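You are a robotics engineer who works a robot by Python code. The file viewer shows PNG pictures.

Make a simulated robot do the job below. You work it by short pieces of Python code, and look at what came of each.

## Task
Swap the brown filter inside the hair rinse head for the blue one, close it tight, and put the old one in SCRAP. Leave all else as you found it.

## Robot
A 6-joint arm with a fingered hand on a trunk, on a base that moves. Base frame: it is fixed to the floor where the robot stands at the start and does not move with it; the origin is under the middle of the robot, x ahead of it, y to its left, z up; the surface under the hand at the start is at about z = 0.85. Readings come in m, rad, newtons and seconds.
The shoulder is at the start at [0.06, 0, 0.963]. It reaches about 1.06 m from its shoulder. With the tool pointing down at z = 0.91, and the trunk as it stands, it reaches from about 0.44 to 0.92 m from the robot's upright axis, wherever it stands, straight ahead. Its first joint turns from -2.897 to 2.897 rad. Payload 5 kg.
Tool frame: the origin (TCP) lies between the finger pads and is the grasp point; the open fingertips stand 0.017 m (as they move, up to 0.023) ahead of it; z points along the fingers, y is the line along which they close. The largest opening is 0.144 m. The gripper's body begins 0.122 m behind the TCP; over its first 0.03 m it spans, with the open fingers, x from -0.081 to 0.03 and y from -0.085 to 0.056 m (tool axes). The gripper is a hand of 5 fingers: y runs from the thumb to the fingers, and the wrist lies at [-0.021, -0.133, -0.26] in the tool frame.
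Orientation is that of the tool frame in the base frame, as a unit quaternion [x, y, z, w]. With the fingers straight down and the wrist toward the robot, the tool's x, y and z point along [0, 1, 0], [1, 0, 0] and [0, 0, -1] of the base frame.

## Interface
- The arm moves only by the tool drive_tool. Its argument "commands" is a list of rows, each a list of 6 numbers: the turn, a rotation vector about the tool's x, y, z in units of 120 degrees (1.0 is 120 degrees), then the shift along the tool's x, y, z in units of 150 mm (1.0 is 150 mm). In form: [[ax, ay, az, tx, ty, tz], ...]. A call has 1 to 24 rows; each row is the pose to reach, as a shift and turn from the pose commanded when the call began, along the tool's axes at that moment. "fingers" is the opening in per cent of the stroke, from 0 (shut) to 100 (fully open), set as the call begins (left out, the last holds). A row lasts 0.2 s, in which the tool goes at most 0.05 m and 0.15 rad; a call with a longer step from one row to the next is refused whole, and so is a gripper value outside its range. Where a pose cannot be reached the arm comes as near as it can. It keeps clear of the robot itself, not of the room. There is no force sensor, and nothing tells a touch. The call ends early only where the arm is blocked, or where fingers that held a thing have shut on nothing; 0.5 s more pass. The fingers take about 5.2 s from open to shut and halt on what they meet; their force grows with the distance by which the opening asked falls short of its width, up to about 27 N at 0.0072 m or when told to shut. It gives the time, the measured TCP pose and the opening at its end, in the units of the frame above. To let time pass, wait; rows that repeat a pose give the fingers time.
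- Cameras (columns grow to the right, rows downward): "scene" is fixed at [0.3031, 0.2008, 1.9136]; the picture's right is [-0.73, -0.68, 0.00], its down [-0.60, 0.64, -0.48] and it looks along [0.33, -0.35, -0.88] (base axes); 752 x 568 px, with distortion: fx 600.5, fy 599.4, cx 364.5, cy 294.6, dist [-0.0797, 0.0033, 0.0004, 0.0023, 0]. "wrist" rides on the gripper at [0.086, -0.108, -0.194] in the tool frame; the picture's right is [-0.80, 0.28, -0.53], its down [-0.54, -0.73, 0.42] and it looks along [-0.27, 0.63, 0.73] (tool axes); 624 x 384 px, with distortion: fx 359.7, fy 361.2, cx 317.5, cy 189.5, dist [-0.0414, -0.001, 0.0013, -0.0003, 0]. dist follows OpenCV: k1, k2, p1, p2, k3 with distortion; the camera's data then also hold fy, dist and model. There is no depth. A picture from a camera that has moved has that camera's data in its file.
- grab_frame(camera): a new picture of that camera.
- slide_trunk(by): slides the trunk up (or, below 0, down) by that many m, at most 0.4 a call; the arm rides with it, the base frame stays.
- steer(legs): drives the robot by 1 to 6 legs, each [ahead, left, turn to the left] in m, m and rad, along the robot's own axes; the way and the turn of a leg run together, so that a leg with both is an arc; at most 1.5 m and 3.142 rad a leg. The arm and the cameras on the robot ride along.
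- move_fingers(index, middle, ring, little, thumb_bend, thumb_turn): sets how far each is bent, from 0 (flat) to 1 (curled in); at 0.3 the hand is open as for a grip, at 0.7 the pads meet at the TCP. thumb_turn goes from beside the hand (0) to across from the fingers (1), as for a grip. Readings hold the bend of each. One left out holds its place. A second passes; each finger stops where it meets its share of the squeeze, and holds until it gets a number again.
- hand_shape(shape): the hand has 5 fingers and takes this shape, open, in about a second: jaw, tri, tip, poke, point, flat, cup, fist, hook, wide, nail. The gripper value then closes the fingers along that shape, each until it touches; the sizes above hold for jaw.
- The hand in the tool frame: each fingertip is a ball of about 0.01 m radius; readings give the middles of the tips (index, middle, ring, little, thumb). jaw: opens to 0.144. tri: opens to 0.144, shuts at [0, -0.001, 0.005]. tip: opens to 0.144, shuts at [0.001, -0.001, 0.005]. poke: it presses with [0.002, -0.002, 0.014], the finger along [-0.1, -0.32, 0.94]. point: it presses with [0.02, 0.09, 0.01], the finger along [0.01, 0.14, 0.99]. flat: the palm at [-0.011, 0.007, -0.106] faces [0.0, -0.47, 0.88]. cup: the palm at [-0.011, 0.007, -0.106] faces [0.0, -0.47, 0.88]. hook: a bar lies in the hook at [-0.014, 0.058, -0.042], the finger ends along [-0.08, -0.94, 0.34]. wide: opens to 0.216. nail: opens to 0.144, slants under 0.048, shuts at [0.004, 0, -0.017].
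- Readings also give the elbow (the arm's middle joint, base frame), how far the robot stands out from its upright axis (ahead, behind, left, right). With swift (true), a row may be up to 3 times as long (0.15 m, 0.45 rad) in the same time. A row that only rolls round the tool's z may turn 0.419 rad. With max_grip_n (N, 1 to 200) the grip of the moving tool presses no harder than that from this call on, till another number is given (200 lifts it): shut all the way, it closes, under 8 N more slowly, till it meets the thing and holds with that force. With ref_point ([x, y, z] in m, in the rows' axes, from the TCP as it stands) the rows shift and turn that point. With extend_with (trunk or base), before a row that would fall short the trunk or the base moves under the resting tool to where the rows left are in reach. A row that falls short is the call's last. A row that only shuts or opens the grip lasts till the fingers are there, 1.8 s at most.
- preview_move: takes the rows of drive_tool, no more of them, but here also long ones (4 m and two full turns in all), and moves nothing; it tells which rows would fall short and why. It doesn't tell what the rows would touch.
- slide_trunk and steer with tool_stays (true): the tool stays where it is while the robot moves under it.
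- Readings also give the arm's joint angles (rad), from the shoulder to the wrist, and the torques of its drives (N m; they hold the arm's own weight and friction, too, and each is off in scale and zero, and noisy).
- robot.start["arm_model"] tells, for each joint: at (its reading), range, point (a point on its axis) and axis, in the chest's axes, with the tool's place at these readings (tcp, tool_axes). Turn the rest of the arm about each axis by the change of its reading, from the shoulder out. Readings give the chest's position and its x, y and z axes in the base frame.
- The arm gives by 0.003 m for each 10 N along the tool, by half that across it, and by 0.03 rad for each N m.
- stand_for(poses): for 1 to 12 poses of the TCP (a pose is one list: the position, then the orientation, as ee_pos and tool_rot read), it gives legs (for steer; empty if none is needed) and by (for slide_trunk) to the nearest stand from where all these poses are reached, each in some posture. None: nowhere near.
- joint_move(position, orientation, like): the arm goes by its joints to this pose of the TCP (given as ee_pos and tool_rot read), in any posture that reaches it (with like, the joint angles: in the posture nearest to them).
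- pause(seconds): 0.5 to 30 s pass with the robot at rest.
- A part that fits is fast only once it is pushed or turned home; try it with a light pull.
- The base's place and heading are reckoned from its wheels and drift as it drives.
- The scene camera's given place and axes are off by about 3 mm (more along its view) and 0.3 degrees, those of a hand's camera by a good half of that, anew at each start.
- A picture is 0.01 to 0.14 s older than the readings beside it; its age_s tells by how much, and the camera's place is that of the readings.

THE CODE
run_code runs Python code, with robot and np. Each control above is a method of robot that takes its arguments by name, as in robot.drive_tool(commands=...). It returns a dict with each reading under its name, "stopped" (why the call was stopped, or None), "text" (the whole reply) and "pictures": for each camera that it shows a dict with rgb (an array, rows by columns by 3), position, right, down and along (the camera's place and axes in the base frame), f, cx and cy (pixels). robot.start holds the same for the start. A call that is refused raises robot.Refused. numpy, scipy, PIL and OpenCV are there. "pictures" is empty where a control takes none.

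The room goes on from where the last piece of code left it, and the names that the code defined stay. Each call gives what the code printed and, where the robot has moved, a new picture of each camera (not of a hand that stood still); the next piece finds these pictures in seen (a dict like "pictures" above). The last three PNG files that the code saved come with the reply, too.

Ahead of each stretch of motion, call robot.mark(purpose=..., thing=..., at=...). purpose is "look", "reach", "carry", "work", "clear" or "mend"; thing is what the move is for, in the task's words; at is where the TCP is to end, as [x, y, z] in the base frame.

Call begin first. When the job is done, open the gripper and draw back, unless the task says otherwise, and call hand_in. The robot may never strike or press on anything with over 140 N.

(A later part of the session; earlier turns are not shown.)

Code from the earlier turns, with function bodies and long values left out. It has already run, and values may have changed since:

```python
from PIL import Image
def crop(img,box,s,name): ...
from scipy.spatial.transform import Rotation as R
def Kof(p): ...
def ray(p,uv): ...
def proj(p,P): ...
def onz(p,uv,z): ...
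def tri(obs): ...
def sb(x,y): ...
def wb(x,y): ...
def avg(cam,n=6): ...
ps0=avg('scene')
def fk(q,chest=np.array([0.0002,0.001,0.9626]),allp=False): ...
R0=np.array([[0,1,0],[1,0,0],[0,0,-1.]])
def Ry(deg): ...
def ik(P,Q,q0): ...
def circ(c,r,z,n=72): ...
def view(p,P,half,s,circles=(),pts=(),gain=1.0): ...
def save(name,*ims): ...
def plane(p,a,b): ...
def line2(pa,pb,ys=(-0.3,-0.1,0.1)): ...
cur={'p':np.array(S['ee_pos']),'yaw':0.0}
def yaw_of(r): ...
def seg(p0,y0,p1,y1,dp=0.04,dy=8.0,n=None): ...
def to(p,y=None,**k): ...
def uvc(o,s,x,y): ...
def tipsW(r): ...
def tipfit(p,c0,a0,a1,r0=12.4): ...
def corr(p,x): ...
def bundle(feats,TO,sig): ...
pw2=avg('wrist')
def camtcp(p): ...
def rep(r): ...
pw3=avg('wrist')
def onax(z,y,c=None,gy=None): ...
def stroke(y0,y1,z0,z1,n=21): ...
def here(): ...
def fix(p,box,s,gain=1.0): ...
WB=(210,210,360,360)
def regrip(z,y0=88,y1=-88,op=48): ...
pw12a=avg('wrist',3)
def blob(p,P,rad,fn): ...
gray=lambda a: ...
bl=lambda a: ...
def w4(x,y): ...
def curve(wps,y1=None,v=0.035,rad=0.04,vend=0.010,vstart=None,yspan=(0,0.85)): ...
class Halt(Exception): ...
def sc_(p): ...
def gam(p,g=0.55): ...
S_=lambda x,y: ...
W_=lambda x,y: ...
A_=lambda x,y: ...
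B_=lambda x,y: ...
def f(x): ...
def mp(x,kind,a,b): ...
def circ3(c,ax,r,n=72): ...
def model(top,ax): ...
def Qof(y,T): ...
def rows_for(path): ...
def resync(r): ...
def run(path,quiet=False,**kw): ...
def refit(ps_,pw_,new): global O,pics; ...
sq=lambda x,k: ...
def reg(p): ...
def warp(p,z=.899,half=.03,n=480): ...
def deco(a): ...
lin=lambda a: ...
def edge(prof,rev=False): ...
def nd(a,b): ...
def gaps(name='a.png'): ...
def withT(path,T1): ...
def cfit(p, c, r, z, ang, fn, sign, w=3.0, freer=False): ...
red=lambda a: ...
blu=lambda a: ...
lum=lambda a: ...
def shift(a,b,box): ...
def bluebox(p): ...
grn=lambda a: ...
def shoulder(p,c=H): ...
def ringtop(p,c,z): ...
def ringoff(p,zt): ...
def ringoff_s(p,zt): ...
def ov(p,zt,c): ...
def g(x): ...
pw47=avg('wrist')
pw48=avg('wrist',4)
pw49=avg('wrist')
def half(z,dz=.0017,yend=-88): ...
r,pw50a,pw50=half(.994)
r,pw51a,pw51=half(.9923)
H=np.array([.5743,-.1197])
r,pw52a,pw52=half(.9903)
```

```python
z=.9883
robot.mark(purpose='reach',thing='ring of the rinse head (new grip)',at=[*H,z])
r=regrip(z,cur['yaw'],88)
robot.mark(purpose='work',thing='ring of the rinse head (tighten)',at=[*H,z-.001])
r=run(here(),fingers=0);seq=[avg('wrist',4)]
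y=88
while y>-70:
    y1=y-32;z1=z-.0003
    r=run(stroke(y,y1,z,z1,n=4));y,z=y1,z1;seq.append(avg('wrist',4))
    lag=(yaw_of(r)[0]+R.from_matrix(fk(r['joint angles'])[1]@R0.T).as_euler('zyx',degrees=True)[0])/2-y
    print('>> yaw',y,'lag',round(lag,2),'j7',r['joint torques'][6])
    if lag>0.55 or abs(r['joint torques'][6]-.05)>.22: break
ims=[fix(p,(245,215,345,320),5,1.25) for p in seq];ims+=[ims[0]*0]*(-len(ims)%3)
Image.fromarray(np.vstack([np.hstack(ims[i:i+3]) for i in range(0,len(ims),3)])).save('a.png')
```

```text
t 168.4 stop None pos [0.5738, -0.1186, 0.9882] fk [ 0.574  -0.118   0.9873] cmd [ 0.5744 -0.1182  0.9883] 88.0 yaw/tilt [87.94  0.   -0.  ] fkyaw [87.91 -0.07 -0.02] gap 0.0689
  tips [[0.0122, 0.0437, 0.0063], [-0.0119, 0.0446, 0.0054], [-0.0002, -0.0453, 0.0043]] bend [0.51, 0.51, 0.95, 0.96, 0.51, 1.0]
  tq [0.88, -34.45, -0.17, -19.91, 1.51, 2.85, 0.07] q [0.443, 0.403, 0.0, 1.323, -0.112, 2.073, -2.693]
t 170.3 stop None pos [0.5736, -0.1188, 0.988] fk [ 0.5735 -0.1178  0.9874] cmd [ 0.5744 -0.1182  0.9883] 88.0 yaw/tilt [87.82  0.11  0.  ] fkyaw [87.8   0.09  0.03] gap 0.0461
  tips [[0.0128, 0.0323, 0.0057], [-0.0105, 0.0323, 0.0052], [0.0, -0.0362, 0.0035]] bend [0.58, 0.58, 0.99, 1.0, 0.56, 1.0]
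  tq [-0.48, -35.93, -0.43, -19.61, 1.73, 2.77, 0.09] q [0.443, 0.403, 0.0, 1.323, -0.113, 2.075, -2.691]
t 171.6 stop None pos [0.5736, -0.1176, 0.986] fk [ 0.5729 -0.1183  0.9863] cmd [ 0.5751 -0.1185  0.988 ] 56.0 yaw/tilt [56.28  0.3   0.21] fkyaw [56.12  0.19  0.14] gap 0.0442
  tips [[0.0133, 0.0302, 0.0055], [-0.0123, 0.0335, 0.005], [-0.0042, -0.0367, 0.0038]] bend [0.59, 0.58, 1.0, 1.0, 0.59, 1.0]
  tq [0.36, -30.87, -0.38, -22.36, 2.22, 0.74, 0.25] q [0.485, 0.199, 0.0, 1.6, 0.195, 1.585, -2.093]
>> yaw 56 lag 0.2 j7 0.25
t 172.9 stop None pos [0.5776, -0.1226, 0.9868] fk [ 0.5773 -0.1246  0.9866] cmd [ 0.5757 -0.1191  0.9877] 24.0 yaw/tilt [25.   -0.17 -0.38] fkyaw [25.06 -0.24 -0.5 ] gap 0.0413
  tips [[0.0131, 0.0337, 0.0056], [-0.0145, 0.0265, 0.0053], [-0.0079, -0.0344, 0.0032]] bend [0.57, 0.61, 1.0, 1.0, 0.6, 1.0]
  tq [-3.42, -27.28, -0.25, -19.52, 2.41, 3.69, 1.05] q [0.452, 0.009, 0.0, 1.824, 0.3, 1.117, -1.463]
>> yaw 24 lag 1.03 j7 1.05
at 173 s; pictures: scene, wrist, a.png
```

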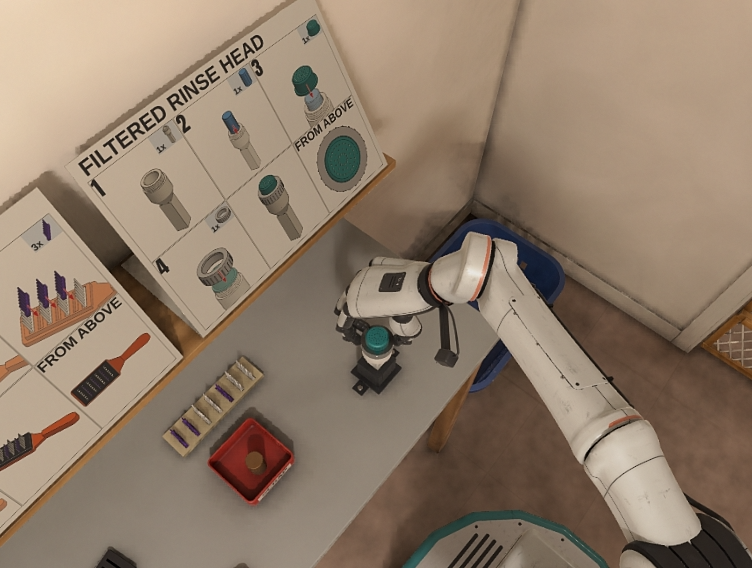

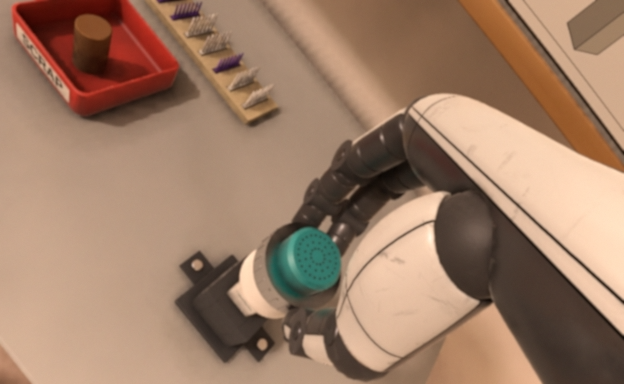

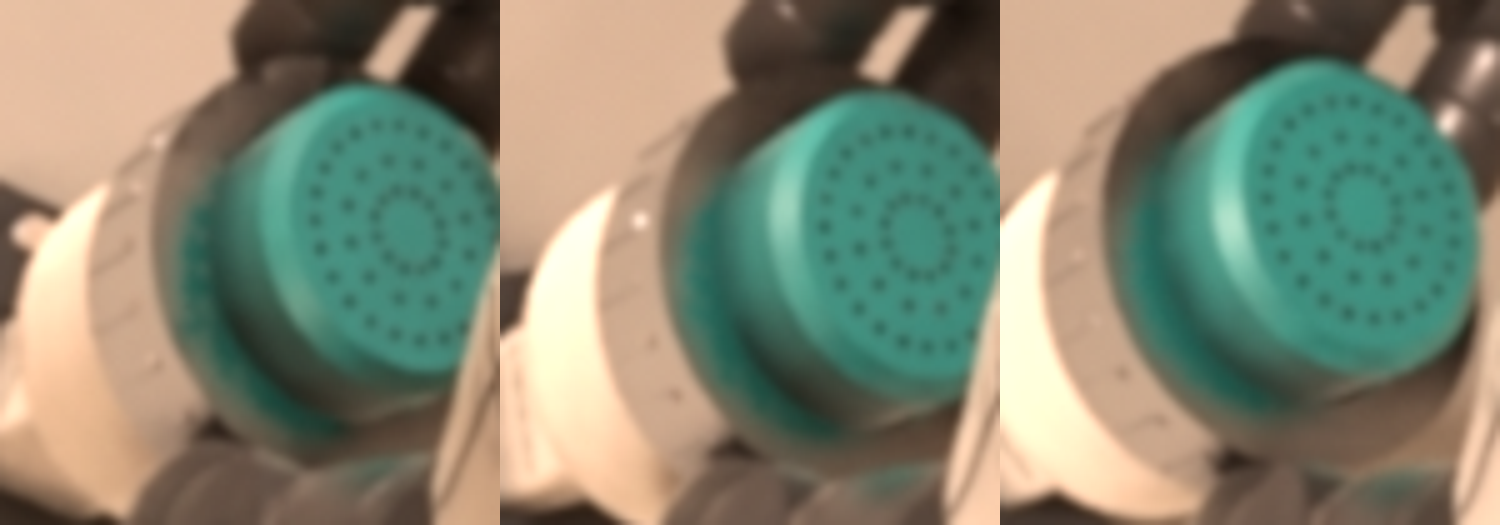

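```python
END=[0.51,-0.14,1.12]
robot.mark(purpose='clear',thing='ring of the rinse head',at=END)
r=run(here(),fingers=55)
pw60=avg('wrist')
r=run(curve([[*cur['p'][:2],1.06],END],24,rad=.03,v=.035,vend=.015,vstart=.015),fingers=100)
pw61=avg('wrist');ps61=avg('scene')
save('a.png',view(ps0,[*H,.97],36,10,gain=1.3),view(ps61,[*H,.97],36,10,gain=1.3))
save('b.png',fix(pw2,WB,5,1.3),fix(pw60,WB,5,1.))
d=np.abs(ps61['rgb']-ps0['rgb']).max(2);Image.fromarray(np.clip(d*4,0,255).astype(np.uint8)).resize((1128,852)).save('c.png')
```

```text
t 174.6 stop None pos [0.5747, -0.119, 0.9874] fk [ 0.5752 -0.1184  0.9895] cmd [ 0.5757 -0.1191  0.9877] 24.0 yaw/tilt [23.99  0.1   0.06] fkyaw [23.98 -0.08 -0.14] gap 0.0804
  tips [[0.013, 0.0498, 0.0055], [-0.0132, 0.0496, 0.0047], [-0.0004, -0.0508, 0.0047]] bend [0.48, 0.48, 0.95, 0.96, 0.47, 1.0]
  tq [-0.04, -25.15, -0.75, -22.84, 1.37, -0.34, 0.06] q [0.445, -0.003, 0.0, 1.834, 0.297, 1.108, -1.431]
t 176.9 stop None pos [0.5101, -0.1392, 1.1184] fk [ 0.5089 -0.1382  1.1205] cmd [ 0.51 -0.14  1.12] 24.0 yaw/tilt [23.99  0.1   0.06] fkyaw [23.99  0.03 -0.05] gap 0.1434
  tips [[0.0124, 0.0813, 0.0051], [-0.0132, 0.0832, 0.0051], [0.0003, -0.083, 0.0027]] bend [0.3, 0.3, 0.95, 0.96, 0.32, 0.97]
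  tq [0.09, -19.92, -0.41, -22.61, 1.43, -0.12, 0.01] q [0.562, -0.14, 0.0, 1.656, 0.106, 1.517, -1.492]
crop origin 340 308 scale 10
crop origin 340 308 scale 10
at 177 s; pictures: scene, wrist, a.png, b.png, c.png
```

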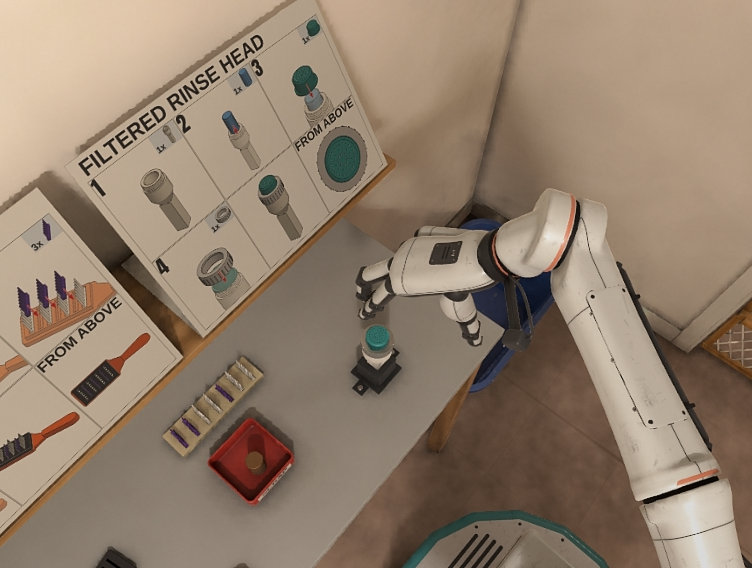

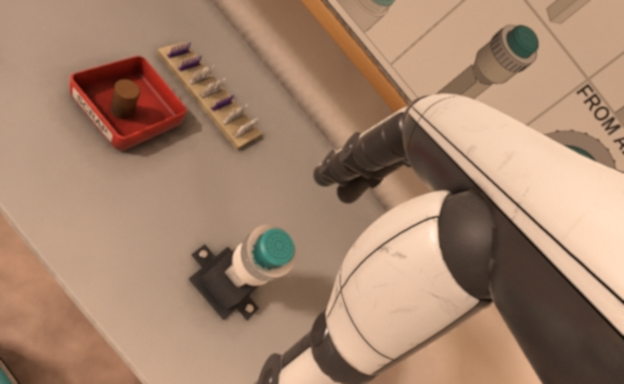

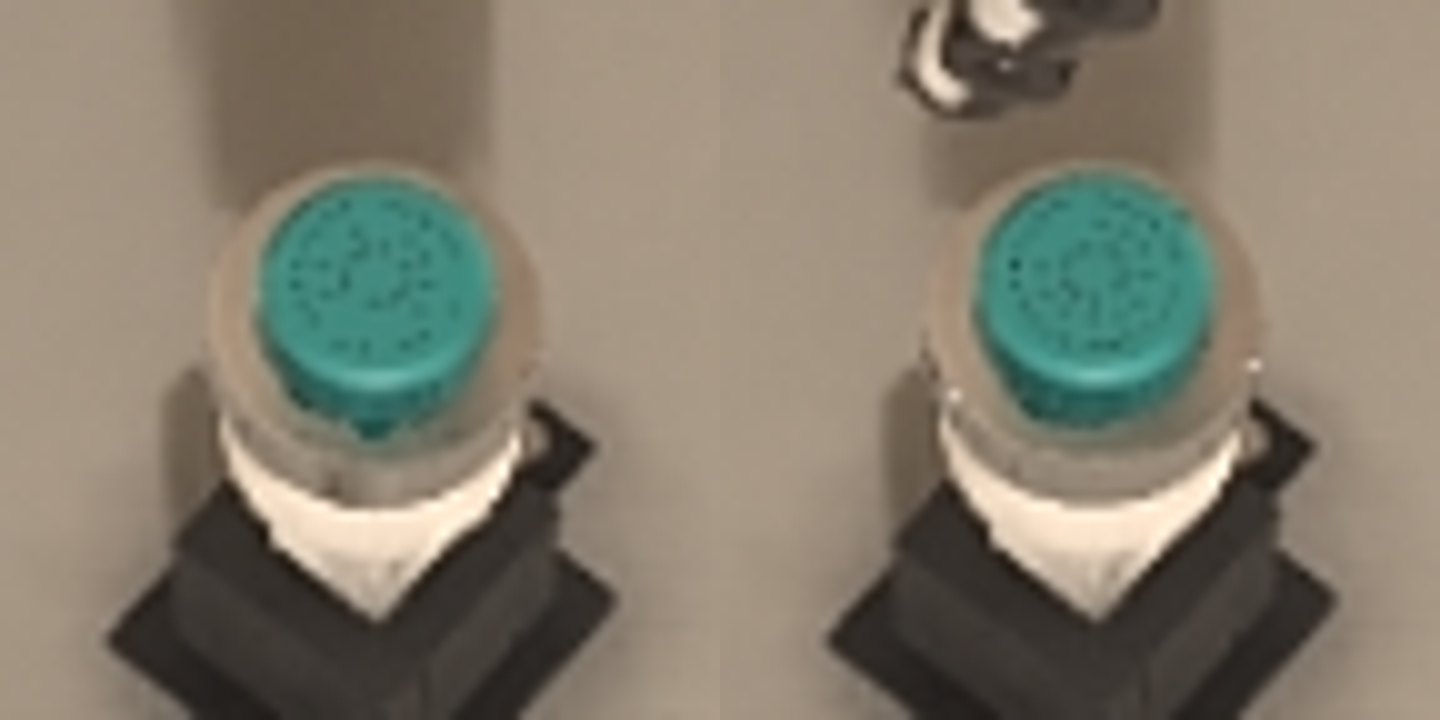

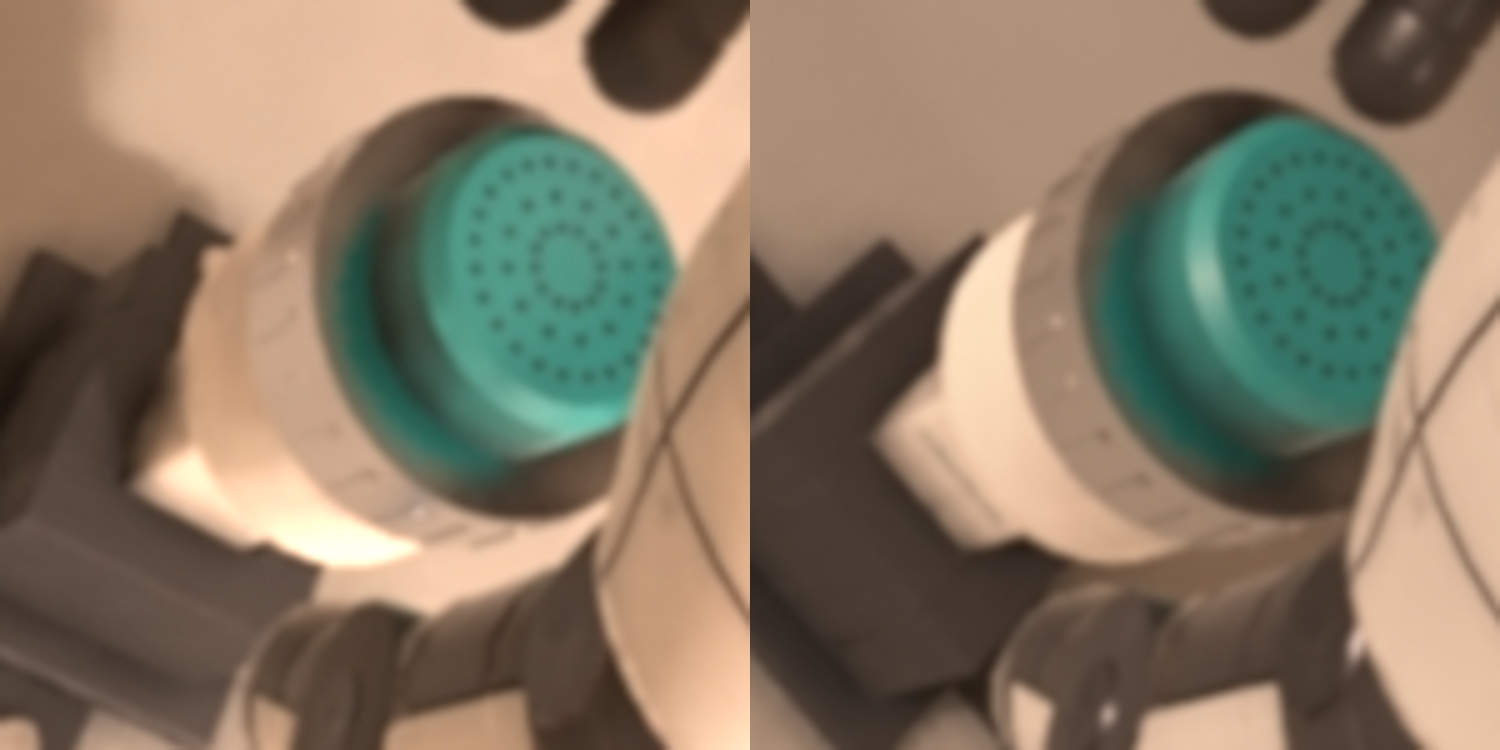

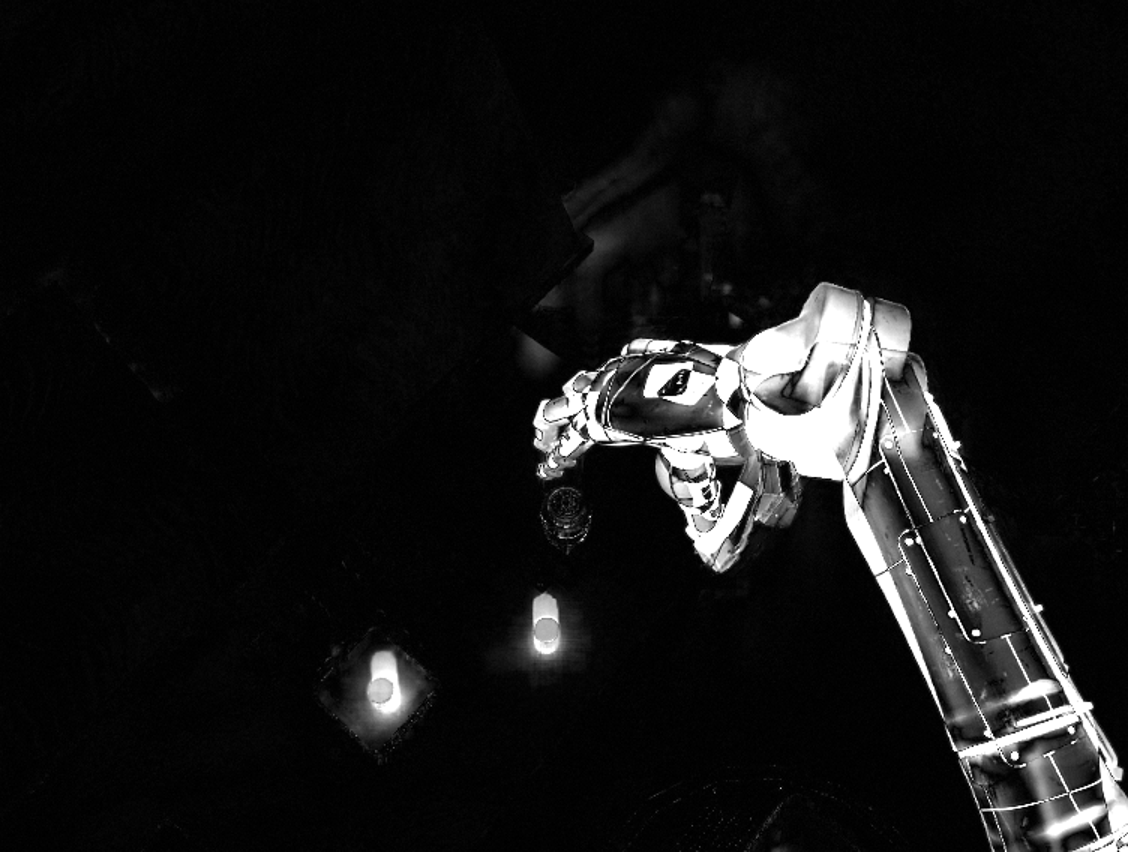

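Request:
hand_in()

```text
Handed in.
```

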